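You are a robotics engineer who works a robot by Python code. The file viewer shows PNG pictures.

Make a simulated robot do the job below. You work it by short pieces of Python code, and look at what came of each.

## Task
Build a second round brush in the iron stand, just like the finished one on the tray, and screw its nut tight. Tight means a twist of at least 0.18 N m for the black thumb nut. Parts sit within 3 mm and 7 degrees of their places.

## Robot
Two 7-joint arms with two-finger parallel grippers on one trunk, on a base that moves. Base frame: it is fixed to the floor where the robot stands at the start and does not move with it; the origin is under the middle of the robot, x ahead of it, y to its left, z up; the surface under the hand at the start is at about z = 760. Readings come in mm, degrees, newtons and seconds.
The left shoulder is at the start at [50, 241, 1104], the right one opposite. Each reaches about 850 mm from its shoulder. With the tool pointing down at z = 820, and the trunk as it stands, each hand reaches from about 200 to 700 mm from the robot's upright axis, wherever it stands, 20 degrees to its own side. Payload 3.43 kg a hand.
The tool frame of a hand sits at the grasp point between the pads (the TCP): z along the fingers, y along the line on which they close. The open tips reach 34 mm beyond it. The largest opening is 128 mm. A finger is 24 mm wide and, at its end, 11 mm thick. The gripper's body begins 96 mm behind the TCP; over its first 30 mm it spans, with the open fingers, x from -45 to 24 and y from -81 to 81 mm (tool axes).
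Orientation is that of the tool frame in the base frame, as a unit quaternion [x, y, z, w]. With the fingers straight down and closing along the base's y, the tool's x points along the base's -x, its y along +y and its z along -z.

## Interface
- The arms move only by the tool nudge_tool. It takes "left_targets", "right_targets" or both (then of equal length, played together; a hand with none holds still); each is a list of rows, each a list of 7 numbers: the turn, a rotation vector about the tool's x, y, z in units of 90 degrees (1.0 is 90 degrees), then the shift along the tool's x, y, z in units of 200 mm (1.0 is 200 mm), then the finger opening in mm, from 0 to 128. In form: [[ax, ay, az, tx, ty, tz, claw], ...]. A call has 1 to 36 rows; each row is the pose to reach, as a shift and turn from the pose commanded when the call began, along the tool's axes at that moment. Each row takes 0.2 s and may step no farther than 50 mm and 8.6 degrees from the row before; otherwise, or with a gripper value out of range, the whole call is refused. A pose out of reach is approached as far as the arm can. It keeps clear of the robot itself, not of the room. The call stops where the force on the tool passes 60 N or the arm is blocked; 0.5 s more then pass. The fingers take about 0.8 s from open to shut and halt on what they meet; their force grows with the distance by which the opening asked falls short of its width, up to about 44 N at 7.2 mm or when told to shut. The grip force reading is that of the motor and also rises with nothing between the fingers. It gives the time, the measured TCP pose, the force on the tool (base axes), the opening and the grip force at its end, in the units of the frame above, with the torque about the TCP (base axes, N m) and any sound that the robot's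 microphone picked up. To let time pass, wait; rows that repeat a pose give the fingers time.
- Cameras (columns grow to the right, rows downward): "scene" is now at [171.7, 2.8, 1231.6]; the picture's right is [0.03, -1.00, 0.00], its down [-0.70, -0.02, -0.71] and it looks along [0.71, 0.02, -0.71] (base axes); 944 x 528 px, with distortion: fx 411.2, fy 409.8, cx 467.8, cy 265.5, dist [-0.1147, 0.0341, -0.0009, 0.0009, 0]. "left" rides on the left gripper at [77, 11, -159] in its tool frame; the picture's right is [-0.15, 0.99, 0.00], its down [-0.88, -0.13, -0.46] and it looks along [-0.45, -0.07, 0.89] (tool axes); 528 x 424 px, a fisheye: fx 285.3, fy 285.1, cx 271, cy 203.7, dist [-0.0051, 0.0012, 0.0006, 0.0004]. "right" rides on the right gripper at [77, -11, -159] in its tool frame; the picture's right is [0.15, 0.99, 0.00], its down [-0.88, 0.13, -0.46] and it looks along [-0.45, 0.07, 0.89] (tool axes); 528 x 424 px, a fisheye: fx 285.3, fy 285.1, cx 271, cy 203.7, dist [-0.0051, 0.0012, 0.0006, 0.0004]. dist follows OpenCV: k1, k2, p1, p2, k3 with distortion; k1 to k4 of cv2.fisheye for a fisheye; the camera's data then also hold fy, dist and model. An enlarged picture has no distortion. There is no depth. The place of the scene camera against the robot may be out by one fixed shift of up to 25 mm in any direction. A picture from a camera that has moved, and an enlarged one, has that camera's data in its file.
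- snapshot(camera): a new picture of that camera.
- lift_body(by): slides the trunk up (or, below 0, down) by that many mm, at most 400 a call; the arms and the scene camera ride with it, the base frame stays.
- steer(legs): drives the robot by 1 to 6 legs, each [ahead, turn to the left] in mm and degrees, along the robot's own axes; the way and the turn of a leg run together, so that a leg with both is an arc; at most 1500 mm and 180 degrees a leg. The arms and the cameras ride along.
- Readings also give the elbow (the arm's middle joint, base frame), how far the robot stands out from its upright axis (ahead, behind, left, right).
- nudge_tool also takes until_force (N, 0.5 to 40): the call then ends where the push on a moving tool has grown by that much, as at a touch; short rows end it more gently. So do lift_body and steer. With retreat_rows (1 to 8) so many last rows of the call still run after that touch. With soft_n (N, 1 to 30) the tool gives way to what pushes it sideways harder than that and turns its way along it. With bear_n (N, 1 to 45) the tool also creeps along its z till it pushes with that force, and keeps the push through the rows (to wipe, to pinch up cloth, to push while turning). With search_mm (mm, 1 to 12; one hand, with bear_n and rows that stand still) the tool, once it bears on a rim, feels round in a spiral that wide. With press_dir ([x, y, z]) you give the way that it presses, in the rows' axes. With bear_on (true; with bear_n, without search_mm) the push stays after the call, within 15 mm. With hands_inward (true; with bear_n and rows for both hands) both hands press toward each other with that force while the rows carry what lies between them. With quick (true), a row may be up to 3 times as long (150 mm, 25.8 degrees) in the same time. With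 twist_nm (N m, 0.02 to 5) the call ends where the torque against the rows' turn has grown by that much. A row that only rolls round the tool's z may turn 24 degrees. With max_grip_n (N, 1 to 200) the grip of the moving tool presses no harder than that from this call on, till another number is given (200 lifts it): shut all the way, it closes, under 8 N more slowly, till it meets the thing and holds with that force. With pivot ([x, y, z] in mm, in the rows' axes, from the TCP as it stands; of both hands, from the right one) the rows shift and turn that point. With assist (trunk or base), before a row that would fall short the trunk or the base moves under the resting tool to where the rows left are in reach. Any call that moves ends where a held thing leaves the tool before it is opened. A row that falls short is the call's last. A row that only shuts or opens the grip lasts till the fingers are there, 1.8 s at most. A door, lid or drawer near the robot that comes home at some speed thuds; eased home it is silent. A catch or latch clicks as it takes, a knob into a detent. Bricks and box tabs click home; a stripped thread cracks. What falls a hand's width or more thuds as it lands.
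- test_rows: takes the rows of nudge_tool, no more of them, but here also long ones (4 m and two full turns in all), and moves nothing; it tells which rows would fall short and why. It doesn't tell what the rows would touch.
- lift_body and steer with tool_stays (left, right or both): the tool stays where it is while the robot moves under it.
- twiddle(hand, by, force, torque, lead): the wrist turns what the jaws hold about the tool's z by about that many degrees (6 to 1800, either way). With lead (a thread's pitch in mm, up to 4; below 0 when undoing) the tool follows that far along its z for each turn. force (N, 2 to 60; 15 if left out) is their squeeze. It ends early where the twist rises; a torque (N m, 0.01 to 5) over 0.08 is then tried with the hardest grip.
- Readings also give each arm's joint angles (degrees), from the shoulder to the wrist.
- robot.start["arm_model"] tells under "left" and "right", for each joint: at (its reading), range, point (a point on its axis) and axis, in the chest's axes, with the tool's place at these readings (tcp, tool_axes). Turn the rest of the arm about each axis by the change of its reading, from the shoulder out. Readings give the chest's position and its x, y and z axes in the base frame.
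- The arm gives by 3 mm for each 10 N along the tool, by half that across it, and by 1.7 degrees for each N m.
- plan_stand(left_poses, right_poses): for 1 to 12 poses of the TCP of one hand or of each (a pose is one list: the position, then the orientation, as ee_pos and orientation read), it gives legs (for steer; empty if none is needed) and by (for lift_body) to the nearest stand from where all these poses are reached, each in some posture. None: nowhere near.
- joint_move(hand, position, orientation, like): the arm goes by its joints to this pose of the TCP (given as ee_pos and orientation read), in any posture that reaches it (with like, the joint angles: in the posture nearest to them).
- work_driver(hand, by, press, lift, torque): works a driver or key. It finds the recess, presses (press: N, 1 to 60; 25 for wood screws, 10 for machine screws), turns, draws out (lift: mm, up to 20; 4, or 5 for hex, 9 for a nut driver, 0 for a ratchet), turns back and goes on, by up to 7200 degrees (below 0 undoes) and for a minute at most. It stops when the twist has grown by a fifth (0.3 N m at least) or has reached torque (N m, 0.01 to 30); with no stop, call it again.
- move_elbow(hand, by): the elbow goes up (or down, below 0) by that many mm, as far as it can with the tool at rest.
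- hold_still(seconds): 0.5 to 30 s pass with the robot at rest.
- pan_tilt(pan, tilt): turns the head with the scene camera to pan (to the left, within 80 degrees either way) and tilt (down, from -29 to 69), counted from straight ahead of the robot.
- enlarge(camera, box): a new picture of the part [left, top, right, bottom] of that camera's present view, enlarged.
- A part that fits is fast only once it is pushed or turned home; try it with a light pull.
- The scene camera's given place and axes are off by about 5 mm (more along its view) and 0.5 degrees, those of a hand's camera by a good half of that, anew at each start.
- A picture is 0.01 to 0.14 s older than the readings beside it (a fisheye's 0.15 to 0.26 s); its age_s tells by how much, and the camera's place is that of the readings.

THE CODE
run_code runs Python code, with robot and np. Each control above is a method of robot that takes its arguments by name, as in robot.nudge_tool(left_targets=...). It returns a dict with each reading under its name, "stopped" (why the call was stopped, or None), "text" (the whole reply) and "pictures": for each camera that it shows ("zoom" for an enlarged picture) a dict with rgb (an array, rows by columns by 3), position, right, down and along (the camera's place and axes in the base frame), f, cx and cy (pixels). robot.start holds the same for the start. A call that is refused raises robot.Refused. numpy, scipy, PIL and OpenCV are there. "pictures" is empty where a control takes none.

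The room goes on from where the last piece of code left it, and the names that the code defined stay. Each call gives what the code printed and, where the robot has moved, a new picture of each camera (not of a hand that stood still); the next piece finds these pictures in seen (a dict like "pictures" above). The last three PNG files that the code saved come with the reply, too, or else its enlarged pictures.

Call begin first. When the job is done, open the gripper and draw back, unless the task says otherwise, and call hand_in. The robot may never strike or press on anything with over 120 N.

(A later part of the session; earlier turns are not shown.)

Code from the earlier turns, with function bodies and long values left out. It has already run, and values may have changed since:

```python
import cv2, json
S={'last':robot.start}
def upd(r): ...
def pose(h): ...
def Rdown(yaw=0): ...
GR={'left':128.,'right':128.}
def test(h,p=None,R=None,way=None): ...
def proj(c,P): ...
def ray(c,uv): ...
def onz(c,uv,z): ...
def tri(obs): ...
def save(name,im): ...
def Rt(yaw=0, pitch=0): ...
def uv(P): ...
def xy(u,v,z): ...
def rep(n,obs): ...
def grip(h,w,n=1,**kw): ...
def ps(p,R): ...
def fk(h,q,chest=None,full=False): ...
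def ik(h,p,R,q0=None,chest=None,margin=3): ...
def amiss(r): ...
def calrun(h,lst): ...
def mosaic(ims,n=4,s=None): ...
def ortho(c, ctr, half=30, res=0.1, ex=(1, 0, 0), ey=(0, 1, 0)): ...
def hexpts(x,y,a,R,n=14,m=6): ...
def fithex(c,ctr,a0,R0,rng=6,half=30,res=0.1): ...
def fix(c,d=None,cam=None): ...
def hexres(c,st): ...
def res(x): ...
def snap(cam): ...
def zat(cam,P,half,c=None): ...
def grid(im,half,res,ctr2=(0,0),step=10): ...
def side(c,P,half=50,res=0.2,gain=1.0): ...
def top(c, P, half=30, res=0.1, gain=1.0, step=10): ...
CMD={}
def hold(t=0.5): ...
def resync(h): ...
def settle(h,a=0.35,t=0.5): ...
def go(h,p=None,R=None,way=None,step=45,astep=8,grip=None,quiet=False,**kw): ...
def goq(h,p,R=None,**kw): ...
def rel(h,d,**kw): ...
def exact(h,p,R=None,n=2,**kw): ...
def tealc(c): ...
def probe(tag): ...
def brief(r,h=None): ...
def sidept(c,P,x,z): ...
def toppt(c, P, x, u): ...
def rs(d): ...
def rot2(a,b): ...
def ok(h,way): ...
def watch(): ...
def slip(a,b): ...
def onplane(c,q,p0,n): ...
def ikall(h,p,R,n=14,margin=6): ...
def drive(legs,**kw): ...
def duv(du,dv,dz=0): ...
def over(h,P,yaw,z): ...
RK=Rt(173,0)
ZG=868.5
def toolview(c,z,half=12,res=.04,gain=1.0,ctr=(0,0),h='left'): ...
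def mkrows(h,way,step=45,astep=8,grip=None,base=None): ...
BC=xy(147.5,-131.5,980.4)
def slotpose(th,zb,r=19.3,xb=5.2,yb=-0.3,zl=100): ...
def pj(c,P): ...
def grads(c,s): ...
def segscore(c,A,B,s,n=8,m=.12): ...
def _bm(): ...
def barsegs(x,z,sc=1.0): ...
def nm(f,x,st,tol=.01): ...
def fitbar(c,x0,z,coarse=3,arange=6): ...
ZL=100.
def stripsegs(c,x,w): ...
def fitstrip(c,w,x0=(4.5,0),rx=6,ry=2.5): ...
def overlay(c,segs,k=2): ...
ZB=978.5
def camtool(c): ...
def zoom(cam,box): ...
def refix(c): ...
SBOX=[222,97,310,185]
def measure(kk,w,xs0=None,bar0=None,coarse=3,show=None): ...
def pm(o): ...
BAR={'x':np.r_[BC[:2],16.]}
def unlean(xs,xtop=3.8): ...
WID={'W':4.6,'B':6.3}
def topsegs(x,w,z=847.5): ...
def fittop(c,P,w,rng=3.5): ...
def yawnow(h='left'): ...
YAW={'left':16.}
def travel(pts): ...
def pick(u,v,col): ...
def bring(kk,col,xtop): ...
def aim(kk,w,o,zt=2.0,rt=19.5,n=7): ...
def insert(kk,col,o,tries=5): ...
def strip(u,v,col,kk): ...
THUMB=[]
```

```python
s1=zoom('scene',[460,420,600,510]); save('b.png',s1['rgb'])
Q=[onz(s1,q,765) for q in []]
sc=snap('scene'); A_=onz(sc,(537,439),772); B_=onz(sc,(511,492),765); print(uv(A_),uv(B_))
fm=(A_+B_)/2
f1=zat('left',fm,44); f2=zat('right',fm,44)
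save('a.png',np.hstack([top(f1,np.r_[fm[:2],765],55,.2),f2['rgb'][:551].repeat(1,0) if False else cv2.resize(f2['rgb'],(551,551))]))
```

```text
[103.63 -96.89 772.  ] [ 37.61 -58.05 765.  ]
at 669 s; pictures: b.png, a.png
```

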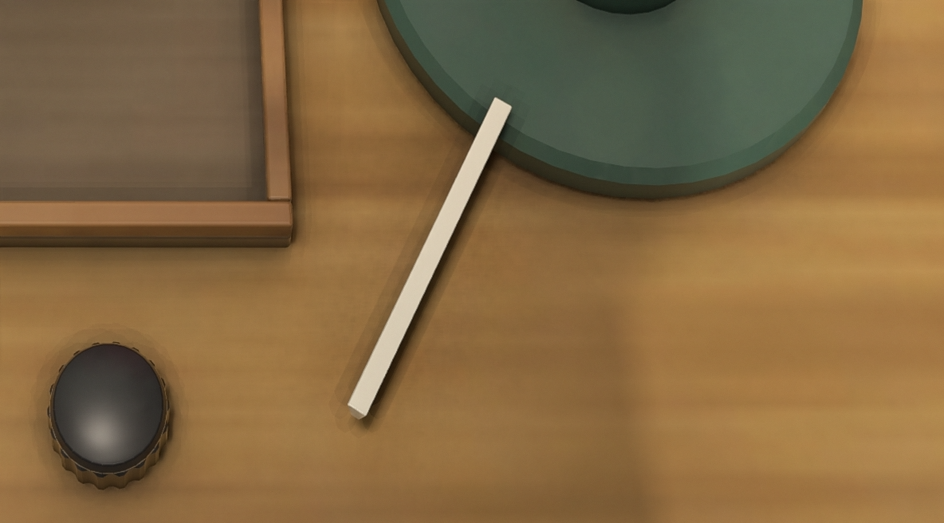

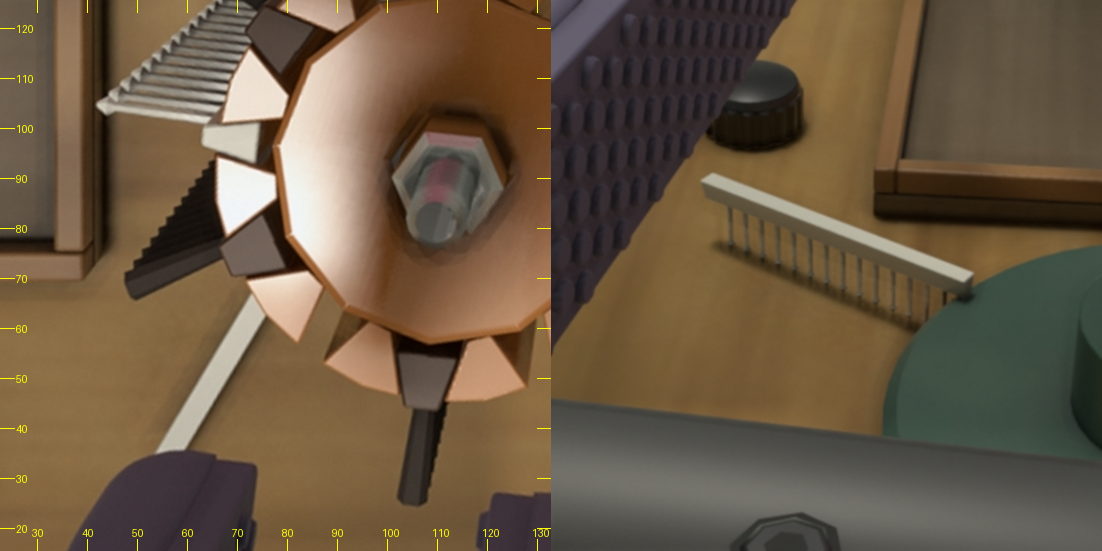

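```python
travel([(xy(120,-80,1075),150),(xy(30,-20,1000),142)]); settle('left',t=1)
f3=zat('left',xy(70,-78,776),50)
save('a.png',top(f3,xy(70,-78,777),50,.125,1.0))
A_=rep('inner',[(s1,(504,102)),(f2,((968-551)*528/551,274*528/551))]); B_=rep('outer',[(s1,(358,409)),(f2,((708-551)*528/551,176*528/551))])
print(np.linalg.norm(A_-B_))
```

```text
inner [ 467.11 -154.43  781.52] uv [101.44 -96.35 781.52] [0.19, 0.19]
outer [ 405.09 -105.23  778.  ] uv [ 33.89 -55.08 778.  ] [0.44, 0.44]
79.23903751792044
at 671 s; pictures: scene, left, a.png
```

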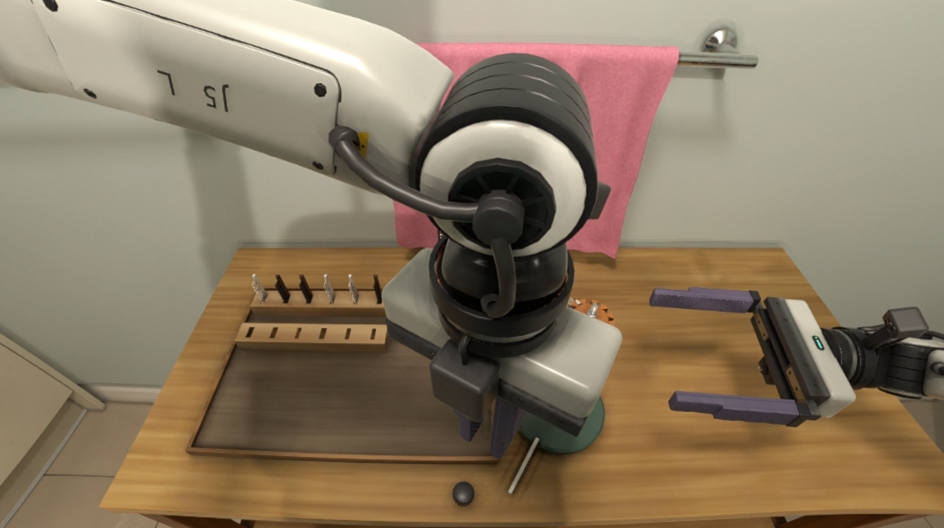

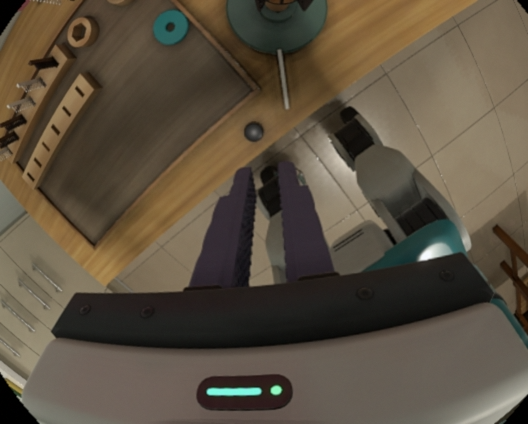

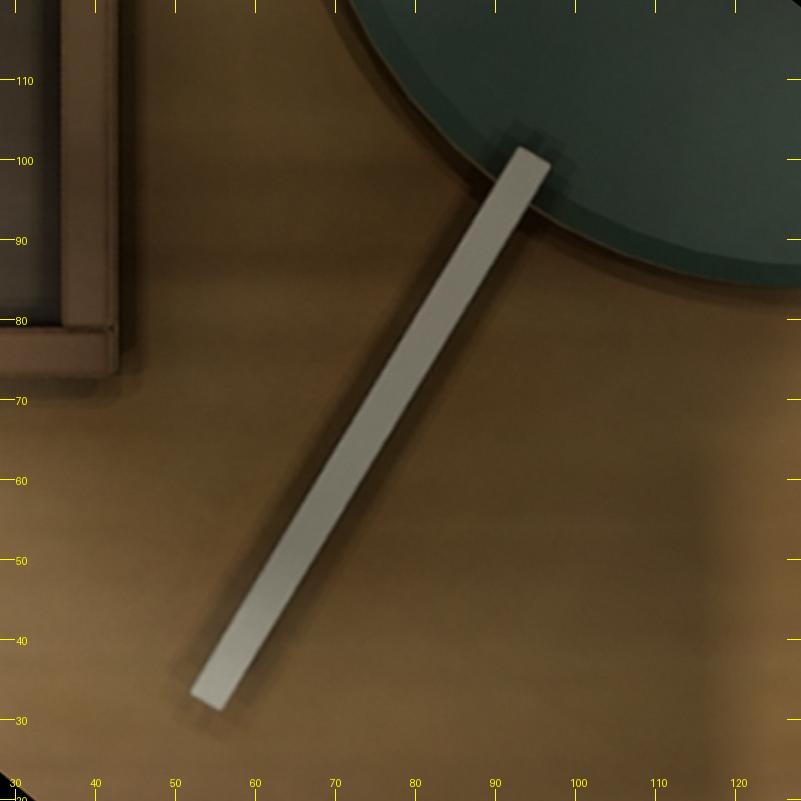

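```python
cl=snap('left'); print('thing behind',uv(onz(cl,(500,228),0)),uv(onz(cl,(515,300),0)))
so=xy(32.4,-53.9,777.8); si=xy(100.4,-95.0,781); sd=(si-so)/np.linalg.norm(si-so)
RS=Rt(142,-87); zs=RS.apply([0,0,1]); pS=so+13*sd+[0,0,-1.5]-34*zs
print(uv(pS),zs,RS.apply([1,0,0]))
ch=np.array(S['last']['chest position']); Mx=np.array(S['last']['chest axes']).T
for back,zc in ((200,1200),(200,1120),(260,1120)):
    c2=ch+duv(-back,0); c2[2]=zc
    q,e=ik('left',pS,RS,np.array([30,40,-40,70,-60,40,-40.]),chest=(c2,Mx)); print(back,zc,q.round(0),round(e,1),[uv(x).round(0) for x in fk('left',q,(c2,Mx),True)][3::2])
r=upd(robot.pan_tilt(pan=-80,tilt=50)); save('a.png',snap('scene')['rgb'])
r=upd(robot.pan_tilt(pan=0,tilt=45))
```

```text
thing behind [-1425.19  -704.49     0.  ] [-2475.21  -753.66     0.  ]
[ 14.41 -43.13 778.6 ] [ 0.79 -0.61 -0.05] [ 0.04 -0.03  1.  ]
200 1200 [  12.   14.  -60.   77. -104.  -27.  -54.] 0.0 [array([-357.,  299.,  904.]), array([-188.,   78.,  791.])]
200 1120 [  9.  16. -54.  95. -72. -22. -91.] 0.0 [array([-372.,  314.,  823.]), array([-188.,   78.,  791.])]
260 1120 [ 18.  14. -54.  85. -72. -19. -85.] 0.0 [array([-386.,  300.,  833.]), array([-188.,   78.,  791.])]
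at 675 s; pictures: scene, a.png
```

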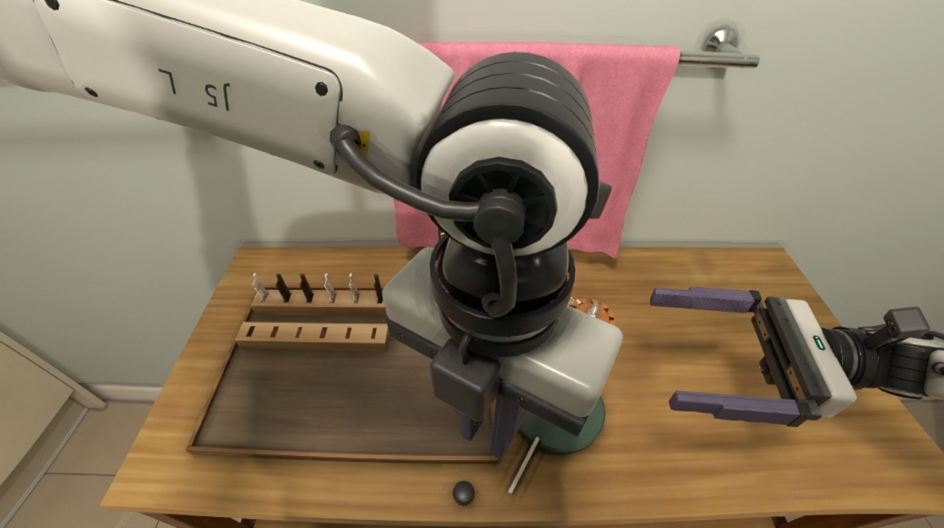

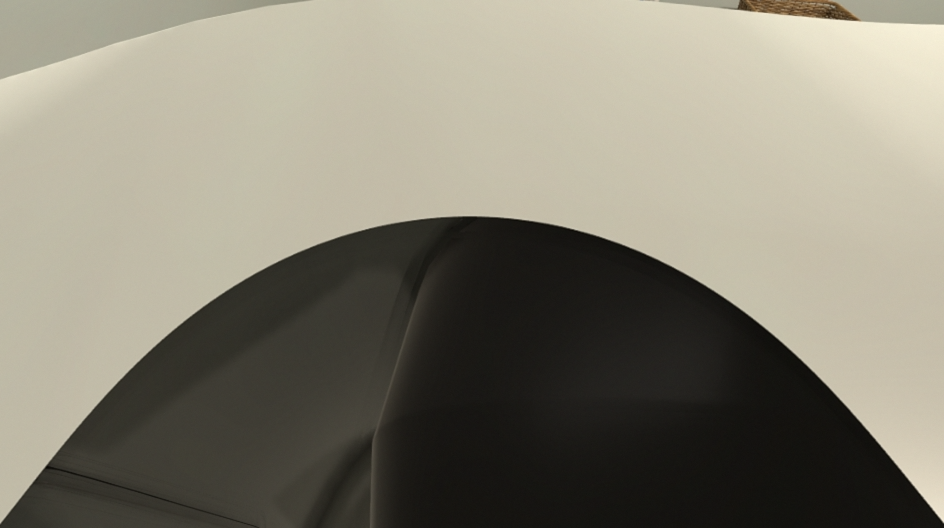

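```python
drive([[-230,0]])
GR['left']=14.
pre=pS-60*zs+[0,0,45]
way=[(xy(-110,20,960),Rt(142,-35)),(pre+[0,0,40],RS),(pre,RS)]
print(ok('left',way+[(pS-45*zs,RS),(pS,RS)]))
```

```text
[-130.0, 17.8, -7.2] [-512.2     1.82    0.  ] None
left hand would fall short: row 5, 6, 7, 8, 9, 10 (row 5: joint 5 at its end (1 is at the shoulder); short by 26.0 mm and 12.0 degrees; another posture of the arm reaches the last pose; with assist the robot looks for a place from which the rows are in reach)
False
at 678 s; pictures: scene, right, left
```

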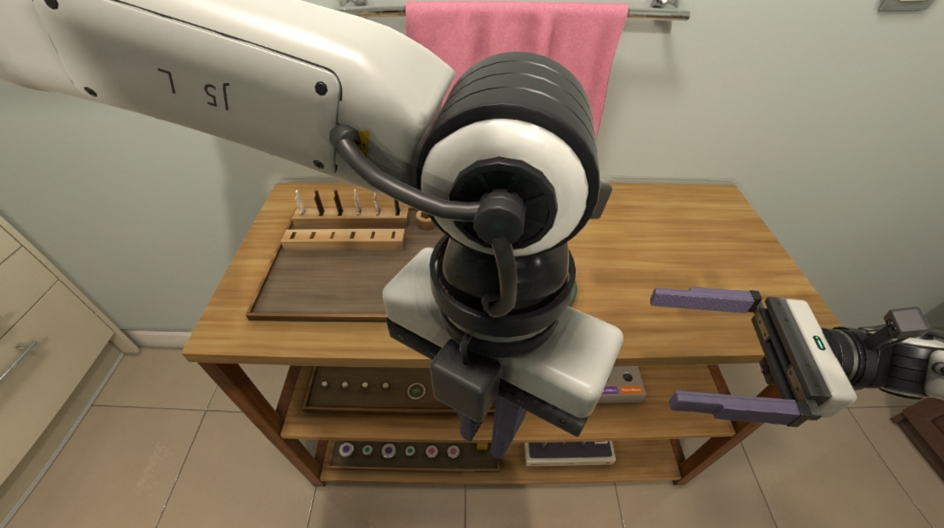

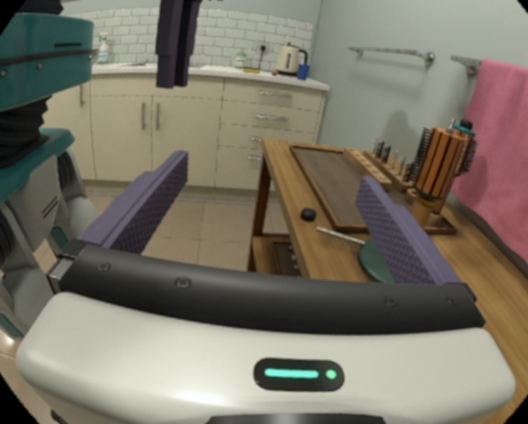

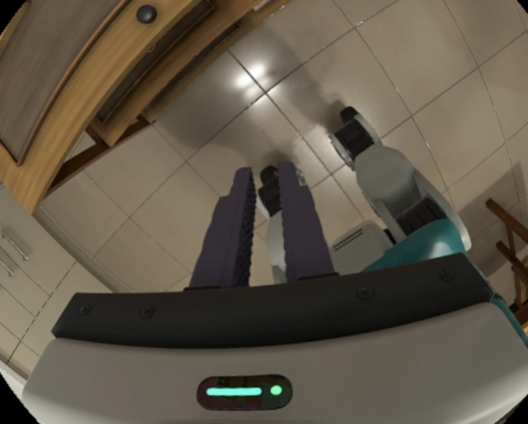

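```python
q0=np.array(S['last']['left_joint angles']); qg,e=ik('left',pS,RS,np.array([15,14,-58,75,-100,-27,-58.])); print(q0,qg.round(0),e)
pJ=pS-110*zs+[0,0,70]; qJ,e=ik('left',pJ,RS,qg); print(uv(pJ),qJ.round(0),e)
for t in np.linspace(0,1,7): print(uv(fk('left',q0+(qJ-q0)*t)[0]).round(0),end='')
r=upd(robot.joint_move(hand='left',position=[float(x) for x in pJ],orientation=[float(x) for x in RS.as_quat()],like=[float(x) for x in qJ])); hold(); resync('left'); resync('right'); print(); brief(r,'left'); print(r['left_joint angles'])
print(ok('left',[(pre,RS),(pS-45*zs,RS),(pS,RS),(pS+[0,0,25],RS),(pJ,RS)]))
```

```text
[ 110.9    8.5 -102.7  112.5  -73.7   74.1   68.5] [  18.   13.  -64.   70. -104.  -28.  -48.] 0.000167065638646791
[-79.75  13.44 854.36] [  6.  32. -63. 106. -80. -32. -76.] 0.0005573646687792104
[-200.  -21.  998.][-245. -111.  987.][-250. -174. 1010.][-208. -197. 1029.][-141. -170. 1011.][-87. -97. 946.][-80.  13. 854.]
left uvz [-81.3  13.1 853.8] yaw 142.1 z [0.788, -0.613, -0.055] F [-0.3, -0.2, 0.4] T [-0.01, 0.0, 0.01] w 17.5 g 0.0 |  
[5.9, 31.9, -62.8, 106.0, -80.4, -31.8, -76.3]
True
at 682 s; pictures: scene, left
```

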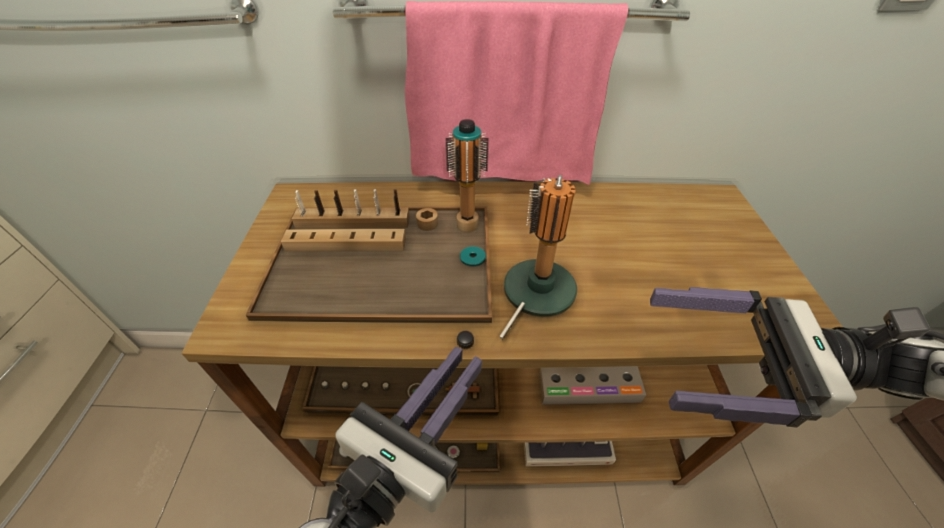

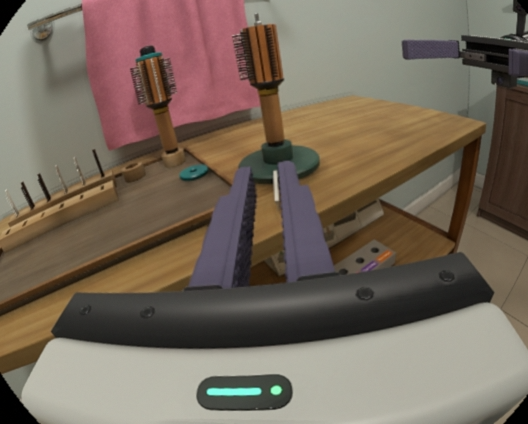

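```python
GR['left']=15.
go('left',pre,RS,quiet=True,step=25)
exact('left',pS-25*zs+[0,0,2],RS,step=6,until_force=3); print(settle('left',t=1)); brief(S['last'],'left')
g1=zat('left',so+20*sd,44); g2=zat('right',so+10*sd,44)
save('a.png',np.hstack([top(g1,so+5*sd,35,.12,1.2),side(g2,so+5*sd,35,.12,1.4)]))
```

```text
(array([0.76, 0.53, 0.29]), array([-0.04, -0.07, -0.31]))
left uvz [ -6.3 -29.7 782.2] yaw 141.7 z [0.784, -0.619, -0.051] F [-0.2, 0.04, -0.12] T [0.01, 0.0, 0.01] w 14.7 g 0.1 |
at 688 s; pictures: scene, left, a.png
```

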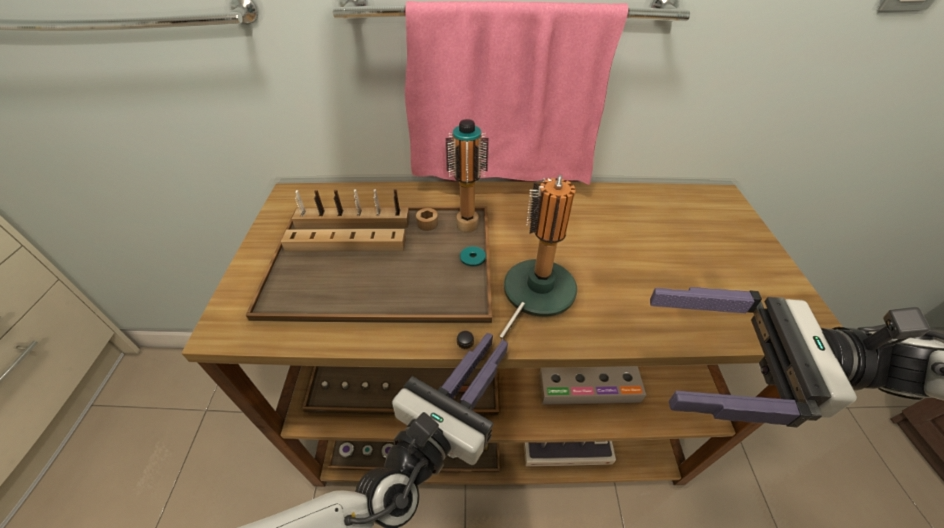

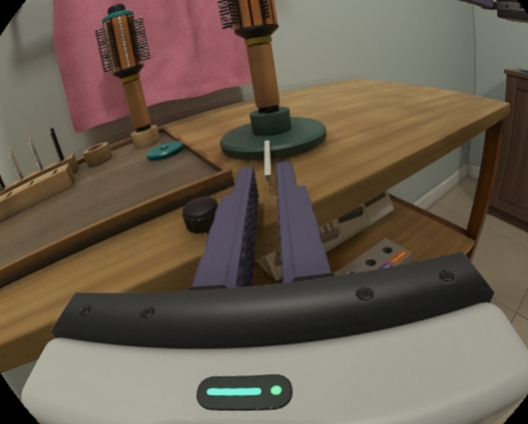

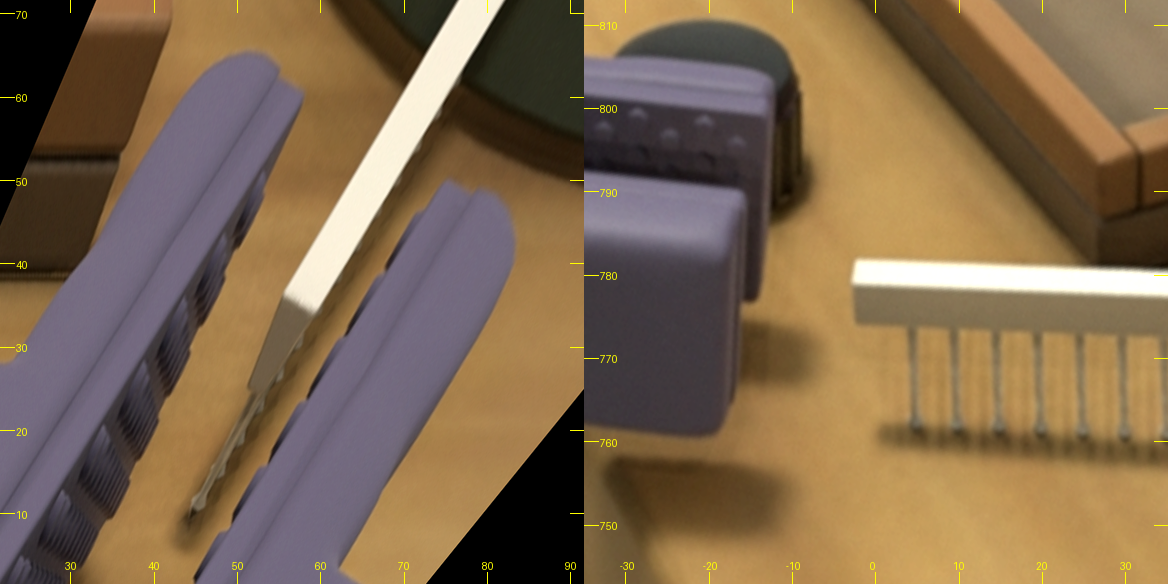

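```python
def intool(c,q,z,h='left'):
    p,R=c['hand'][h]; P=onplane(c,q,p+R.apply([0,0,z]),R.apply([0,0,1])); return R.inv().apply(P-p)
e0=intool(g1,toppt(g1,so+5*sd,57.7,35.3),46); print(e0)
R=CMD['left'][1]
goq('left',CMD['left'][0]+R.apply([0,e0[1],0]),R); hold(.6)
r=go('left',CMD['left'][0]+25*zs+[0,0,-1.5],RS,step=2,until_force=2.5); hold(.8)
g1=zat('left',so+20*sd,44); g2=zat('right',so+10*sd,44)
save('a.png',np.hstack([toolview(g1,21,15,.06),toolview(g1,100,15,.06),side(g2,so+5*sd,30,.12,1.4)]))
```

```text
[-1.09  0.53 46.  ]
left uvz [ 14.7 -45.2 779.5] yaw 142.1 z [0.788, -0.613, -0.052] F [-0.4, 0.4, 0.4] T [0.04, -0.03, 0.01] w 14.7 g 0.0 |
at 693 s; pictures: scene, left, a.png
```

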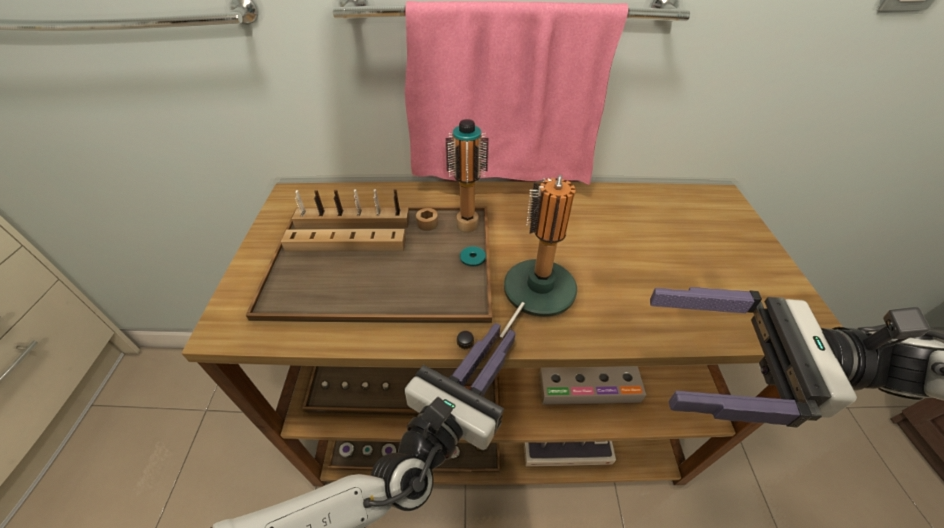

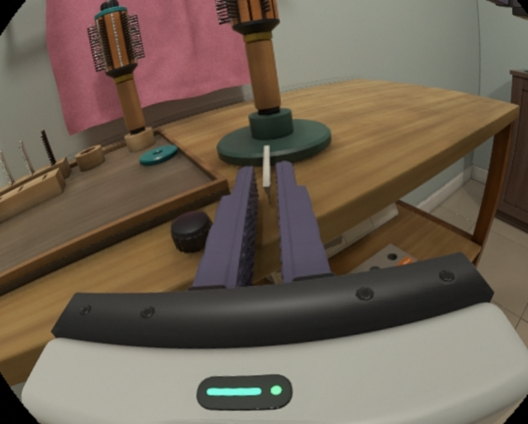

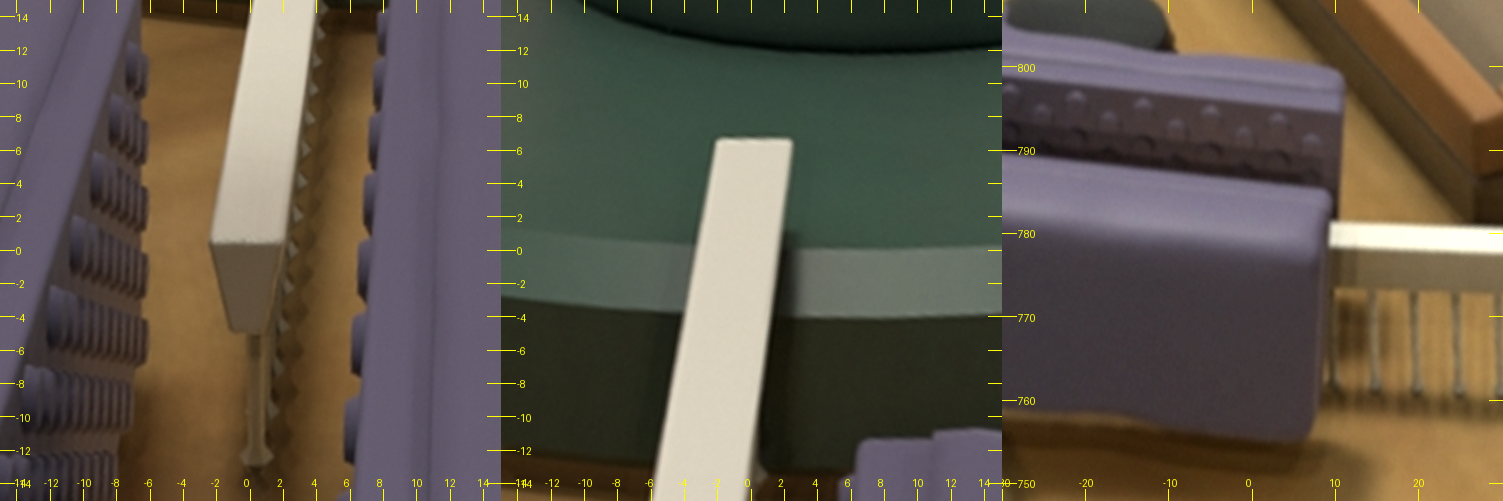

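```python
r=upd(robot.nudge_tool(left_targets=[[0,0,0,0,0,0,0]]*2,max_grip_n=25)); GR['left']=0.; brief(r,'left')
rel('left',[0,0,25],step=3,until_force=4); hold(.6)
g1=zoom('left',SBOX); print(fitstrip(g1,4.6,(6.7,.3),3,2))
go('left',pJ,RS,step=20); hold(.6)
g2=zoom('left',SBOX); print(fitstrip(g2,4.6,(6.7,.3),3,2))
save('a.png',np.hstack([toolview(g1,21,15,.06,1.5),toolview(g1,100,15,.06),toolview(g2,100,15,.06)]))
```

```text
left uvz [ 14.6 -45.1 779.6] yaw 142.1 z [0.788, -0.613, -0.049] F [-0.05, -0.01, 0.1] T [0.02, -0.03, -0.02] w 3.3 g 26.8 |  
left uvz [ 13.6 -44.7 804.9] yaw 142.3 z [0.79, -0.611, -0.051] F [-0.3, -0.2, -0.7] T [-0.01, 0.0, 0.0] w 3.3 g 27.3 |  
(array([6.86, 0.17]), array([0.46, 0.42, 0.48]))
left uvz [-79.3  14.2 854.1] yaw 142.3 z [0.79, -0.611, -0.051] F [0.0, 0.0, -0.2] T [-0.01, -0.02, -0.03] w 3.3 g 27.2 |  
(array([6.86, 0.19]), array([0.37, 0.45, 0.42]))
at 700 s; pictures: scene, left, a.png
```

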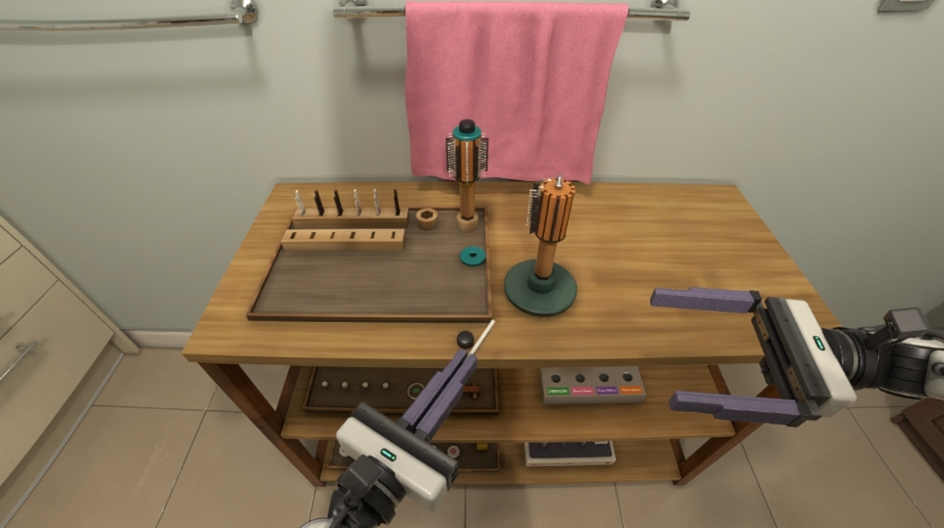

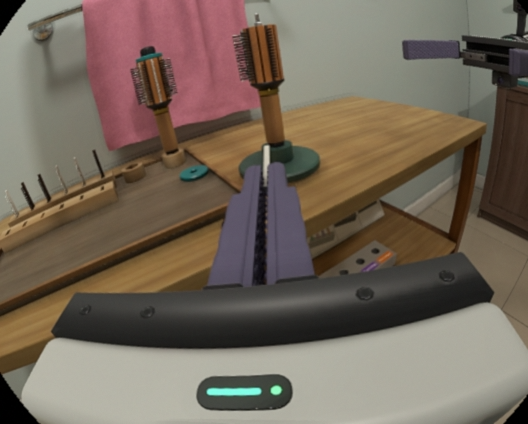

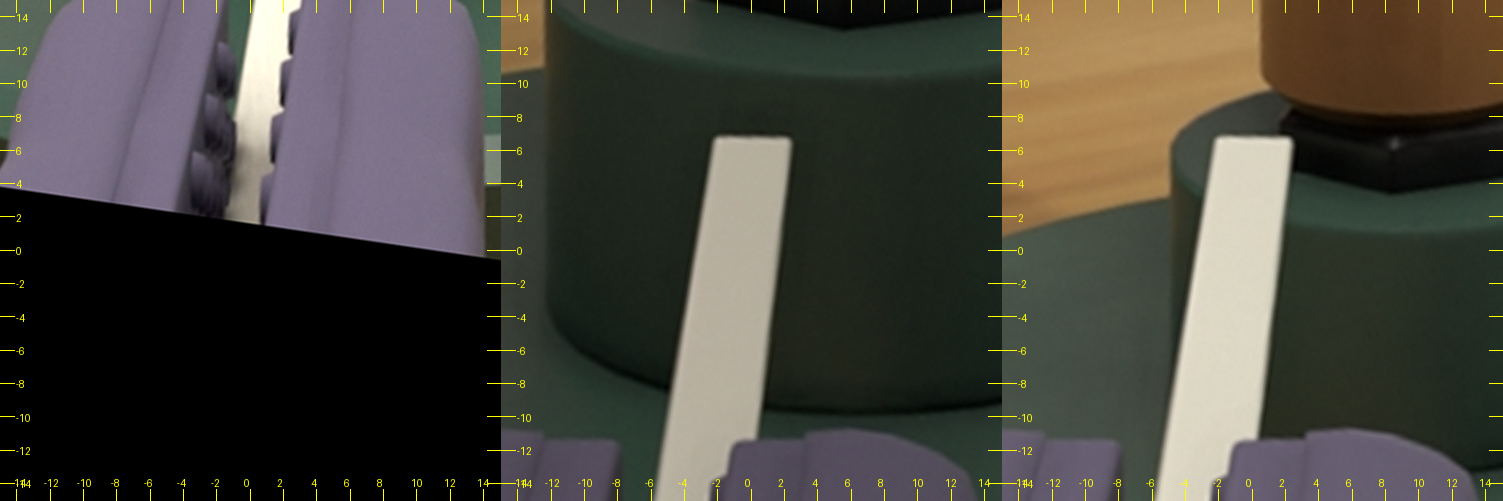

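```python
q0=np.array(S['last']['left_joint angles']); print(q0)
pU=xy(-100,200,1060); RU=Rt(142,0)
qU,e=ik('left',pU,RU,np.array([100,30,-95,95,-80,85,30.])); print(qU.round(0),e)
for t in np.linspace(0,1,9):
    P,R=fk('left',q0+(qU-q0)*t); print(uv(P).round(0),uv(P+R.apply([0,0,100])).round(0))
print(ok('left',[(xy(-100,100,950),Rt(142,-60)),(pU,RU)]))
```

```text
[  4.6  31.  -61.  105.7 -81.7 -30.5 -76.1]
[107.  48. -94. 112. -76.  94.  33.] 8.21153313864458e-05
[-79.  12. 854.] [  6. -39. 849.]
[-73. -41. 899.] [  -7. -116.  898.]
[-83. -72. 929.] [ -41. -163.  922.]
[-98. -78. 945.] [ -78. -173.  923.]
[-108.  -57.  952.] [-105. -148.  909.]
[-110.  -14.  959.] [-115.  -90.  894.]
[-105.   48.  976.] [-112.   -6.  892.]
[ -99.  122. 1009.] [-103.   94.  913.]
[-100.  200. 1060.] [-100.  200.  960.]
True
at 700 s; pictures: scene
```

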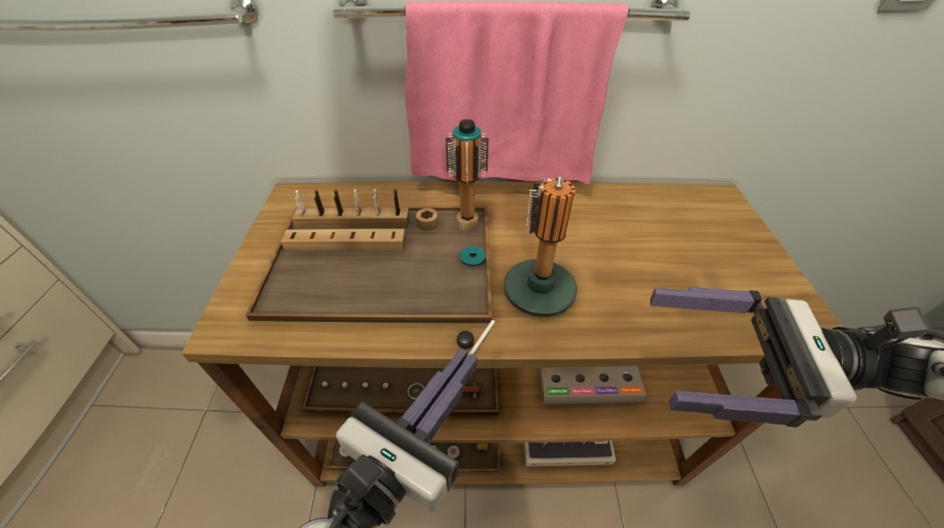

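```python
go('left',way=[(xy(-100,100,950),Rt(142,-60)),(pU,RU)]); YAW['left']=142.; print(S['last']['left_joint angles'],uv(np.array(S['last']['left_elbow'])),S['last']['chest position'])
drive([[232,0]]); print(S['last']['left_joint angles'],S['last']['trunk travel left (down, up)'])
g2=zoom('left',SBOX); print(fitstrip(g2,4.6,(6.7,.3),3,2))
```

```text
left uvz [-101.4  199.8 1059.4] yaw 141.9 z [0.0, -0.0, -1.0] F [0.0, -0.3, 0.3] T [0.0, 0.03, -0.01] w 3.3 g 27.5 |  
[83.8, 45.4, -65.5, 112.1, 93.7, -110.2, -144.7] [-233.82  449.79 1189.5 ] [-130.6, 16.7, 1207.8]
[98.8, -14.5, -7.1] [-281.17   -2.35    0.  ] None
[83.7, 45.5, -65.4, 112.2, 93.6, -110.1, -144.6] [-379.0, 22.0]
(array([7.15, 0.17]), array([0.06, 0.07, 0.06]))
at 706 s; pictures: scene, right, left, 1023_zoom.png
```

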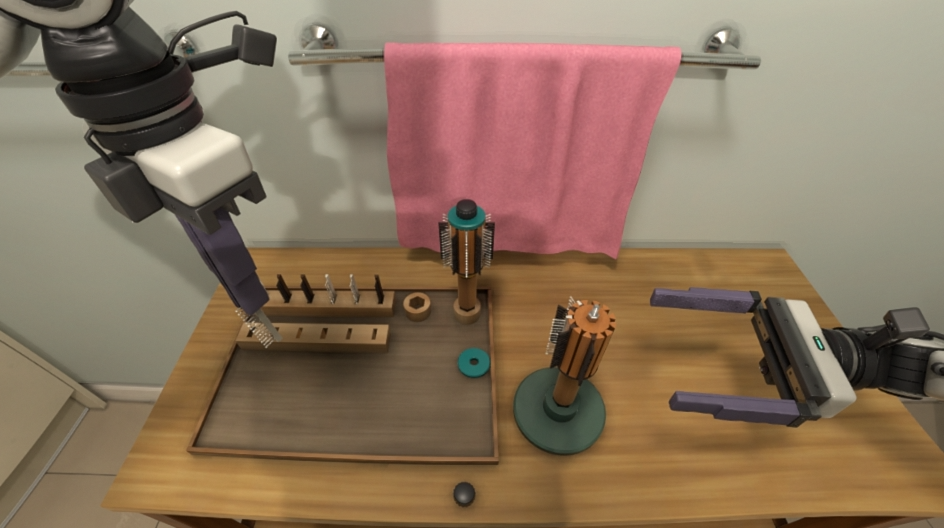

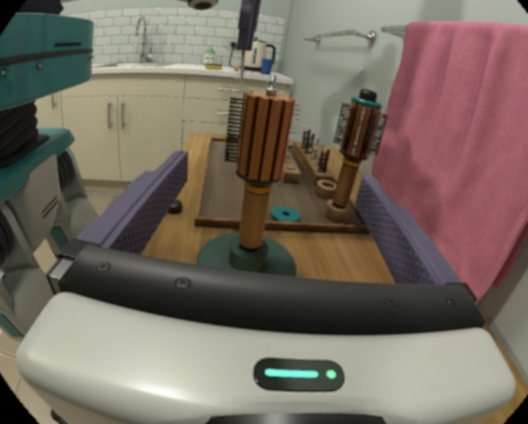

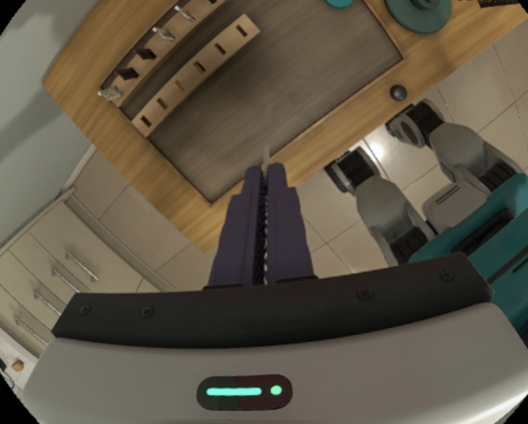

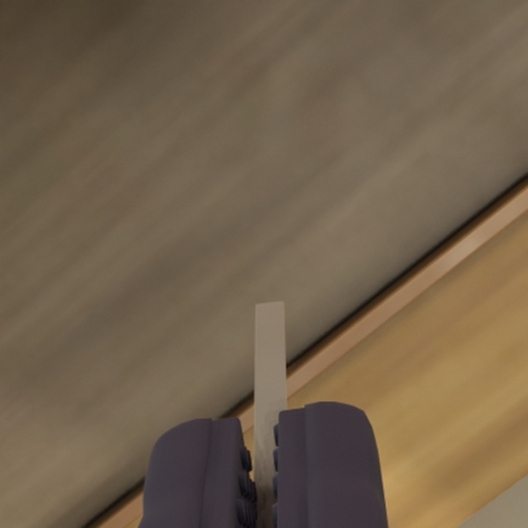

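```python
def measure(kk,w,xs,bar0=None,coarse=3):
    c=zoom('left',SBOX); p,R=c['hand']['left']
    xb,scb=fitbar(c,BAR['x'] if bar0 is None else bar0,ZB,coarse,6 if coarse else 0)
    assert scb>.3 and abs(xb[3]-1)<.025 and abs(xb[2]-16)<12 and np.linalg.norm(xb[:2]-[509.7,-194.7])<8,('barrel fit',xb,scb)
    E=p+R.apply([xs[0],xs[1],ZL]); th=np.radians(xb[2]+30*kk); e=np.array([np.cos(th),np.sin(th)]); t=np.array([-e[1],e[0]])
    d=(E[:2]-xb[:2])/xb[3]
    return dict(r=d@e,t=d@t,z=E[2]-ZB,e=np.r_[e,0],tv=np.r_[t,0],xs=np.array(xs),xb=xb,c=c,scb=scb,scs=segscore(c,*stripsegs(c,xs,w),1.0,n=10),th=np.degrees(th))
def thumb(o,w): THUMB.append(cv2.resize(overlay(o['c'],[(barsegs(o['xb'],ZB,o['xb'][3]),(0,255,0)),(stripsegs(o['c'],o['xs'],w),(255,0,255))],1)[20:420,60:460],(300,300),interpolation=cv2.INTER_AREA))
def stripend(w):
    c=zoom('left',SBOX); x,s=fitstrip(c,w,(6,0.1),4.5,1.2); print('   end',x,s); return x,s,c
def bring(kk,col,xtop,fromrack=True):
    w=WID[col]; th=BAR['x'][2]+30*kk; q=uv(CMD['left'][0]); BC[:2]=BAR['x'][:2]
    if fromrack: travel([(xy(min(q[0],325),q[1],945),173),(xy(240,max(q[1]-30,160),1000),173),(xy(170,170,1040),173)])
    hold(.5); E=[stripend(w)]
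    p,R=slotpose(th,45,r=45,xb=5,yb=0)
    travel([(xy(165,100,1125),(YAW['left']+th)/2),(p,th)]); hold(.5); E.append(stripend(w))
    if np.abs(E[0][0]-E[1][0]).max()>.45:
        rel('left',Rt(th,0).apply([-20,15,0]),quiet=True); hold(.5); E.append(stripend(w))
        E=min(([E[i],E[j]] for i in range(3) for j in range(i)),key=lambda z:np.abs(z[0][0]-z[1][0]).max())
    for x,s,c in E[:1]: THUMB.append(overlay(c,[(stripsegs(c,x,w),(255,0,255))],2)[450:750,390:690])
    assert np.abs(E[0][0]-E[1][0]).max()<=.45,'strip end unsure'
    wt=np.array([e[1].min()+.01 for e in E]); xs=(E[0][0]*wt[0]+E[1][0]*wt[1])/wt.sum()
    p,R=slotpose(th,38,xb=xs[0],yb=xs[1]); goq('left',p,R)
    p,R=unlean(xs,xtop); r=goq('left',p-[0,0,29],R,until_force=3); assert not r['stopped']
    settle('left',t=.8)
    o=measure(kk,w,xs); pm(o)
    rel('left',(19.5-o['r'])*o['e']-o['t']*o['tv']+[0,0,4-o['z']],until_force=3,quiet=True); hold(.6)
    o=measure(kk,w,xs,o['xb'],3); pm(o); thumb(o,w)
    return o
def aim(kk,w,o,zt=2.0,rt=19.5,n=8):
    for i in range(n):
        if abs(o['t'])<.3 and abs(o['r']-rt)<.55 and 0.3<o['z']<zt+1.5: break
        rel('left',.7*((rt-o['r'])*o['e']-o['t']*o['tv']+[0,0,zt-o['z']]),quiet=True,until_force=2.5); hold(.6)
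        o=measure(kk,w,o['xs'],o['xb'],1.5)
    print('   aimed in %d: r %.2f t %.2f z %.2f'%(i,o['r'],o['t'],o['z']),o['xb'])
    assert abs(o['t'])<.8 and abs(o['r']-rt)<1.2,'aim'
    return o
def enter(kk,col,o,tries=5):
    w=WID[col]
    for t in range(tries):
        o=aim(kk,w,o); BAR['x']=o['xb'][:3].copy()
        r=rel('left',[0,0,-8-o['z']],step=1,until_force=2.5,quiet=True)
        hold(.5); o2=measure(kk,w,o['xs'],o['xb'],3); print('   touched' if r['stopped'] else '   entered',end=''); pm(o2)
        if not r['stopped']:
            thumb(o2,w)
            return 17.9<o2['r']<21.4 and abs(o2['t'])<1.0 and o2['z']<-5
        if o2['z']<-2.5: return False
        rel('left',[0,0,3],quiet=True); hold(.6); o=measure(kk,w,o['xs'],o['xb'],3)
    return False
def finish():
    r=go('left',np.r_[CMD['left'][0][:2],1015],step=3,until_force=4,quiet=True)
    if r['stopped']: return False
    upd(robot.nudge_tool(left_targets=[[0,0,0,0,0,0,18]])); GR['left']=18.
    rel('left',[0,0,55],quiet=True); hold(.6)
    c=zat('left',BC,48); THUMB.append(top(c,BC,30,.2,step=10)[:300,:300])
    return True
THUMB=[]
try:
    o=bring(6,'W',0.4,False); print(enter(6,'W',o))
finally: save('a.png',mosaic(THUMB,3))
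```

```text
end [7.15 0.17] [0.06 0.07 0.06]
   end [7.19 0.19] [0.17 0.16 0.16]
  r 19.50 t 1.01 z 11.84 xs [7.18 0.19] bar [ 508.72 -193.12   16.16    1.01] sc 0.41 [0.12 0.14 0.12]
  r 20.34 t -0.07 z 3.60 xs [7.18 0.19] bar [ 509.34 -192.89   16.      1.  ] sc 0.41 [0.1  0.18 0.13]
   aimed in 1: r 19.81 t 0.15 z 1.62 [ 508.65 -193.3    16.27    1.01]
   entered  r 19.14 t 0.36 z -7.91 xs [7.18 0.19] bar [ 508.12 -195.04   15.8     1.01] sc 0.41 [0.09 0.01 0.  ]
True
at 718 s; pictures: scene, left, a.png
```

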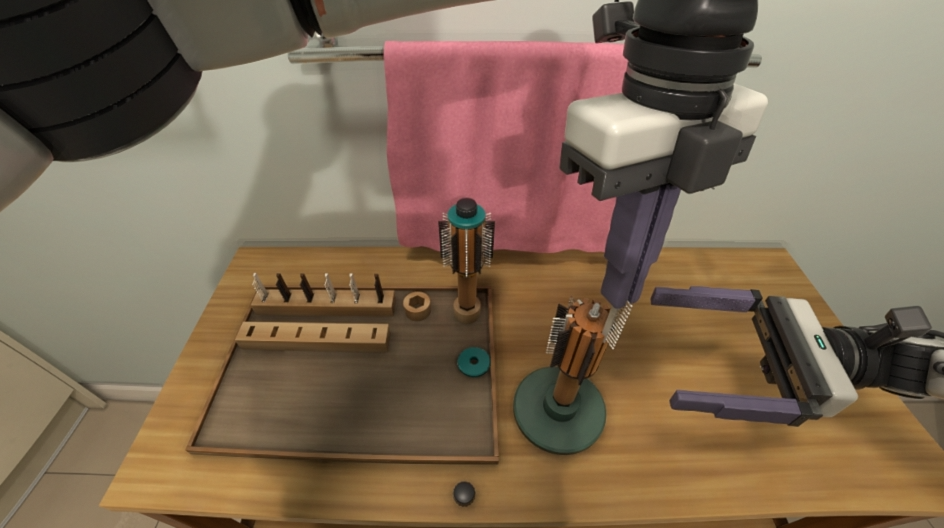

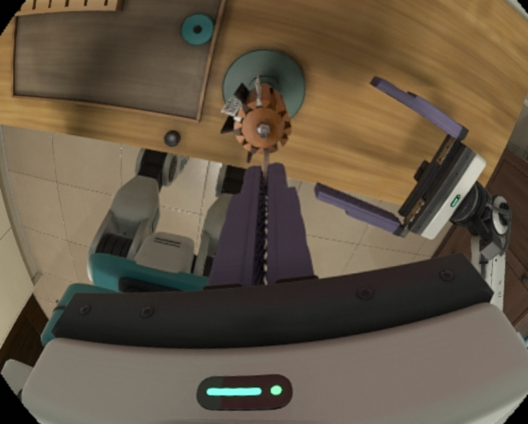

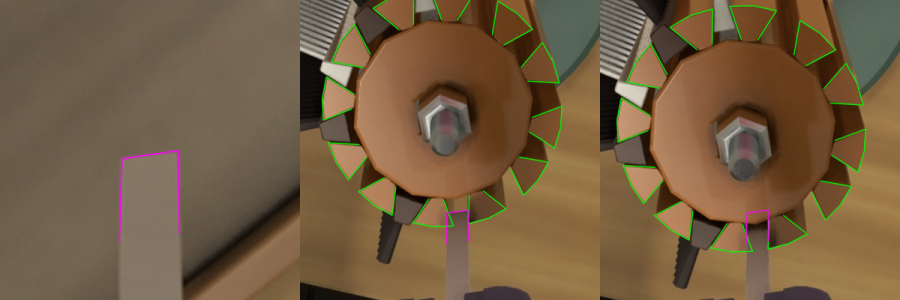

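```python
THUMB=[]
try:
    assert finish()
    xt=pick(331,222.6,'W'); o=bring(4,'W',xt); print(enter(4,'W',o))
finally: save('a.png',mosaic(THUMB,3)); print(S['last']['left_joint angles'])
```

```text
top at [330.88 223.42] [0.09 0.11 0.1  0.15]
   grip 3.6 27.5 z 869.0 xtop 3.2
   end [6.59 0.15] [0.1  0.08 0.1 ]
   end [6.59 0.13] [0.13 0.14 0.13]
  r 22.04 t 0.29 z 7.79 xs [6.59 0.14] bar [ 508.62 -193.98   14.32    1.  ] sc 0.45 [0.1  0.11 0.11]
  r 19.12 t -0.58 z 4.63 xs [6.59 0.14] bar [ 509.31 -194.41   14.29    1.  ] sc 0.47 [0.16 0.1  0.1 ]
   aimed in 1: r 19.67 t 0.01 z 3.30 [ 507.84 -194.18   14.27    1.01]
   entered  r 19.66 t 0.15 z -7.80 xs [6.59 0.14] bar [ 508.83 -194.11   15.13    1.  ] sc 0.48 [0.3 0.2 0. ]
True
[102.8, -10.1, -87.7, 68.6, 103.5, -96.1, -137.7]
at 749 s; pictures: scene, left, a.png
```

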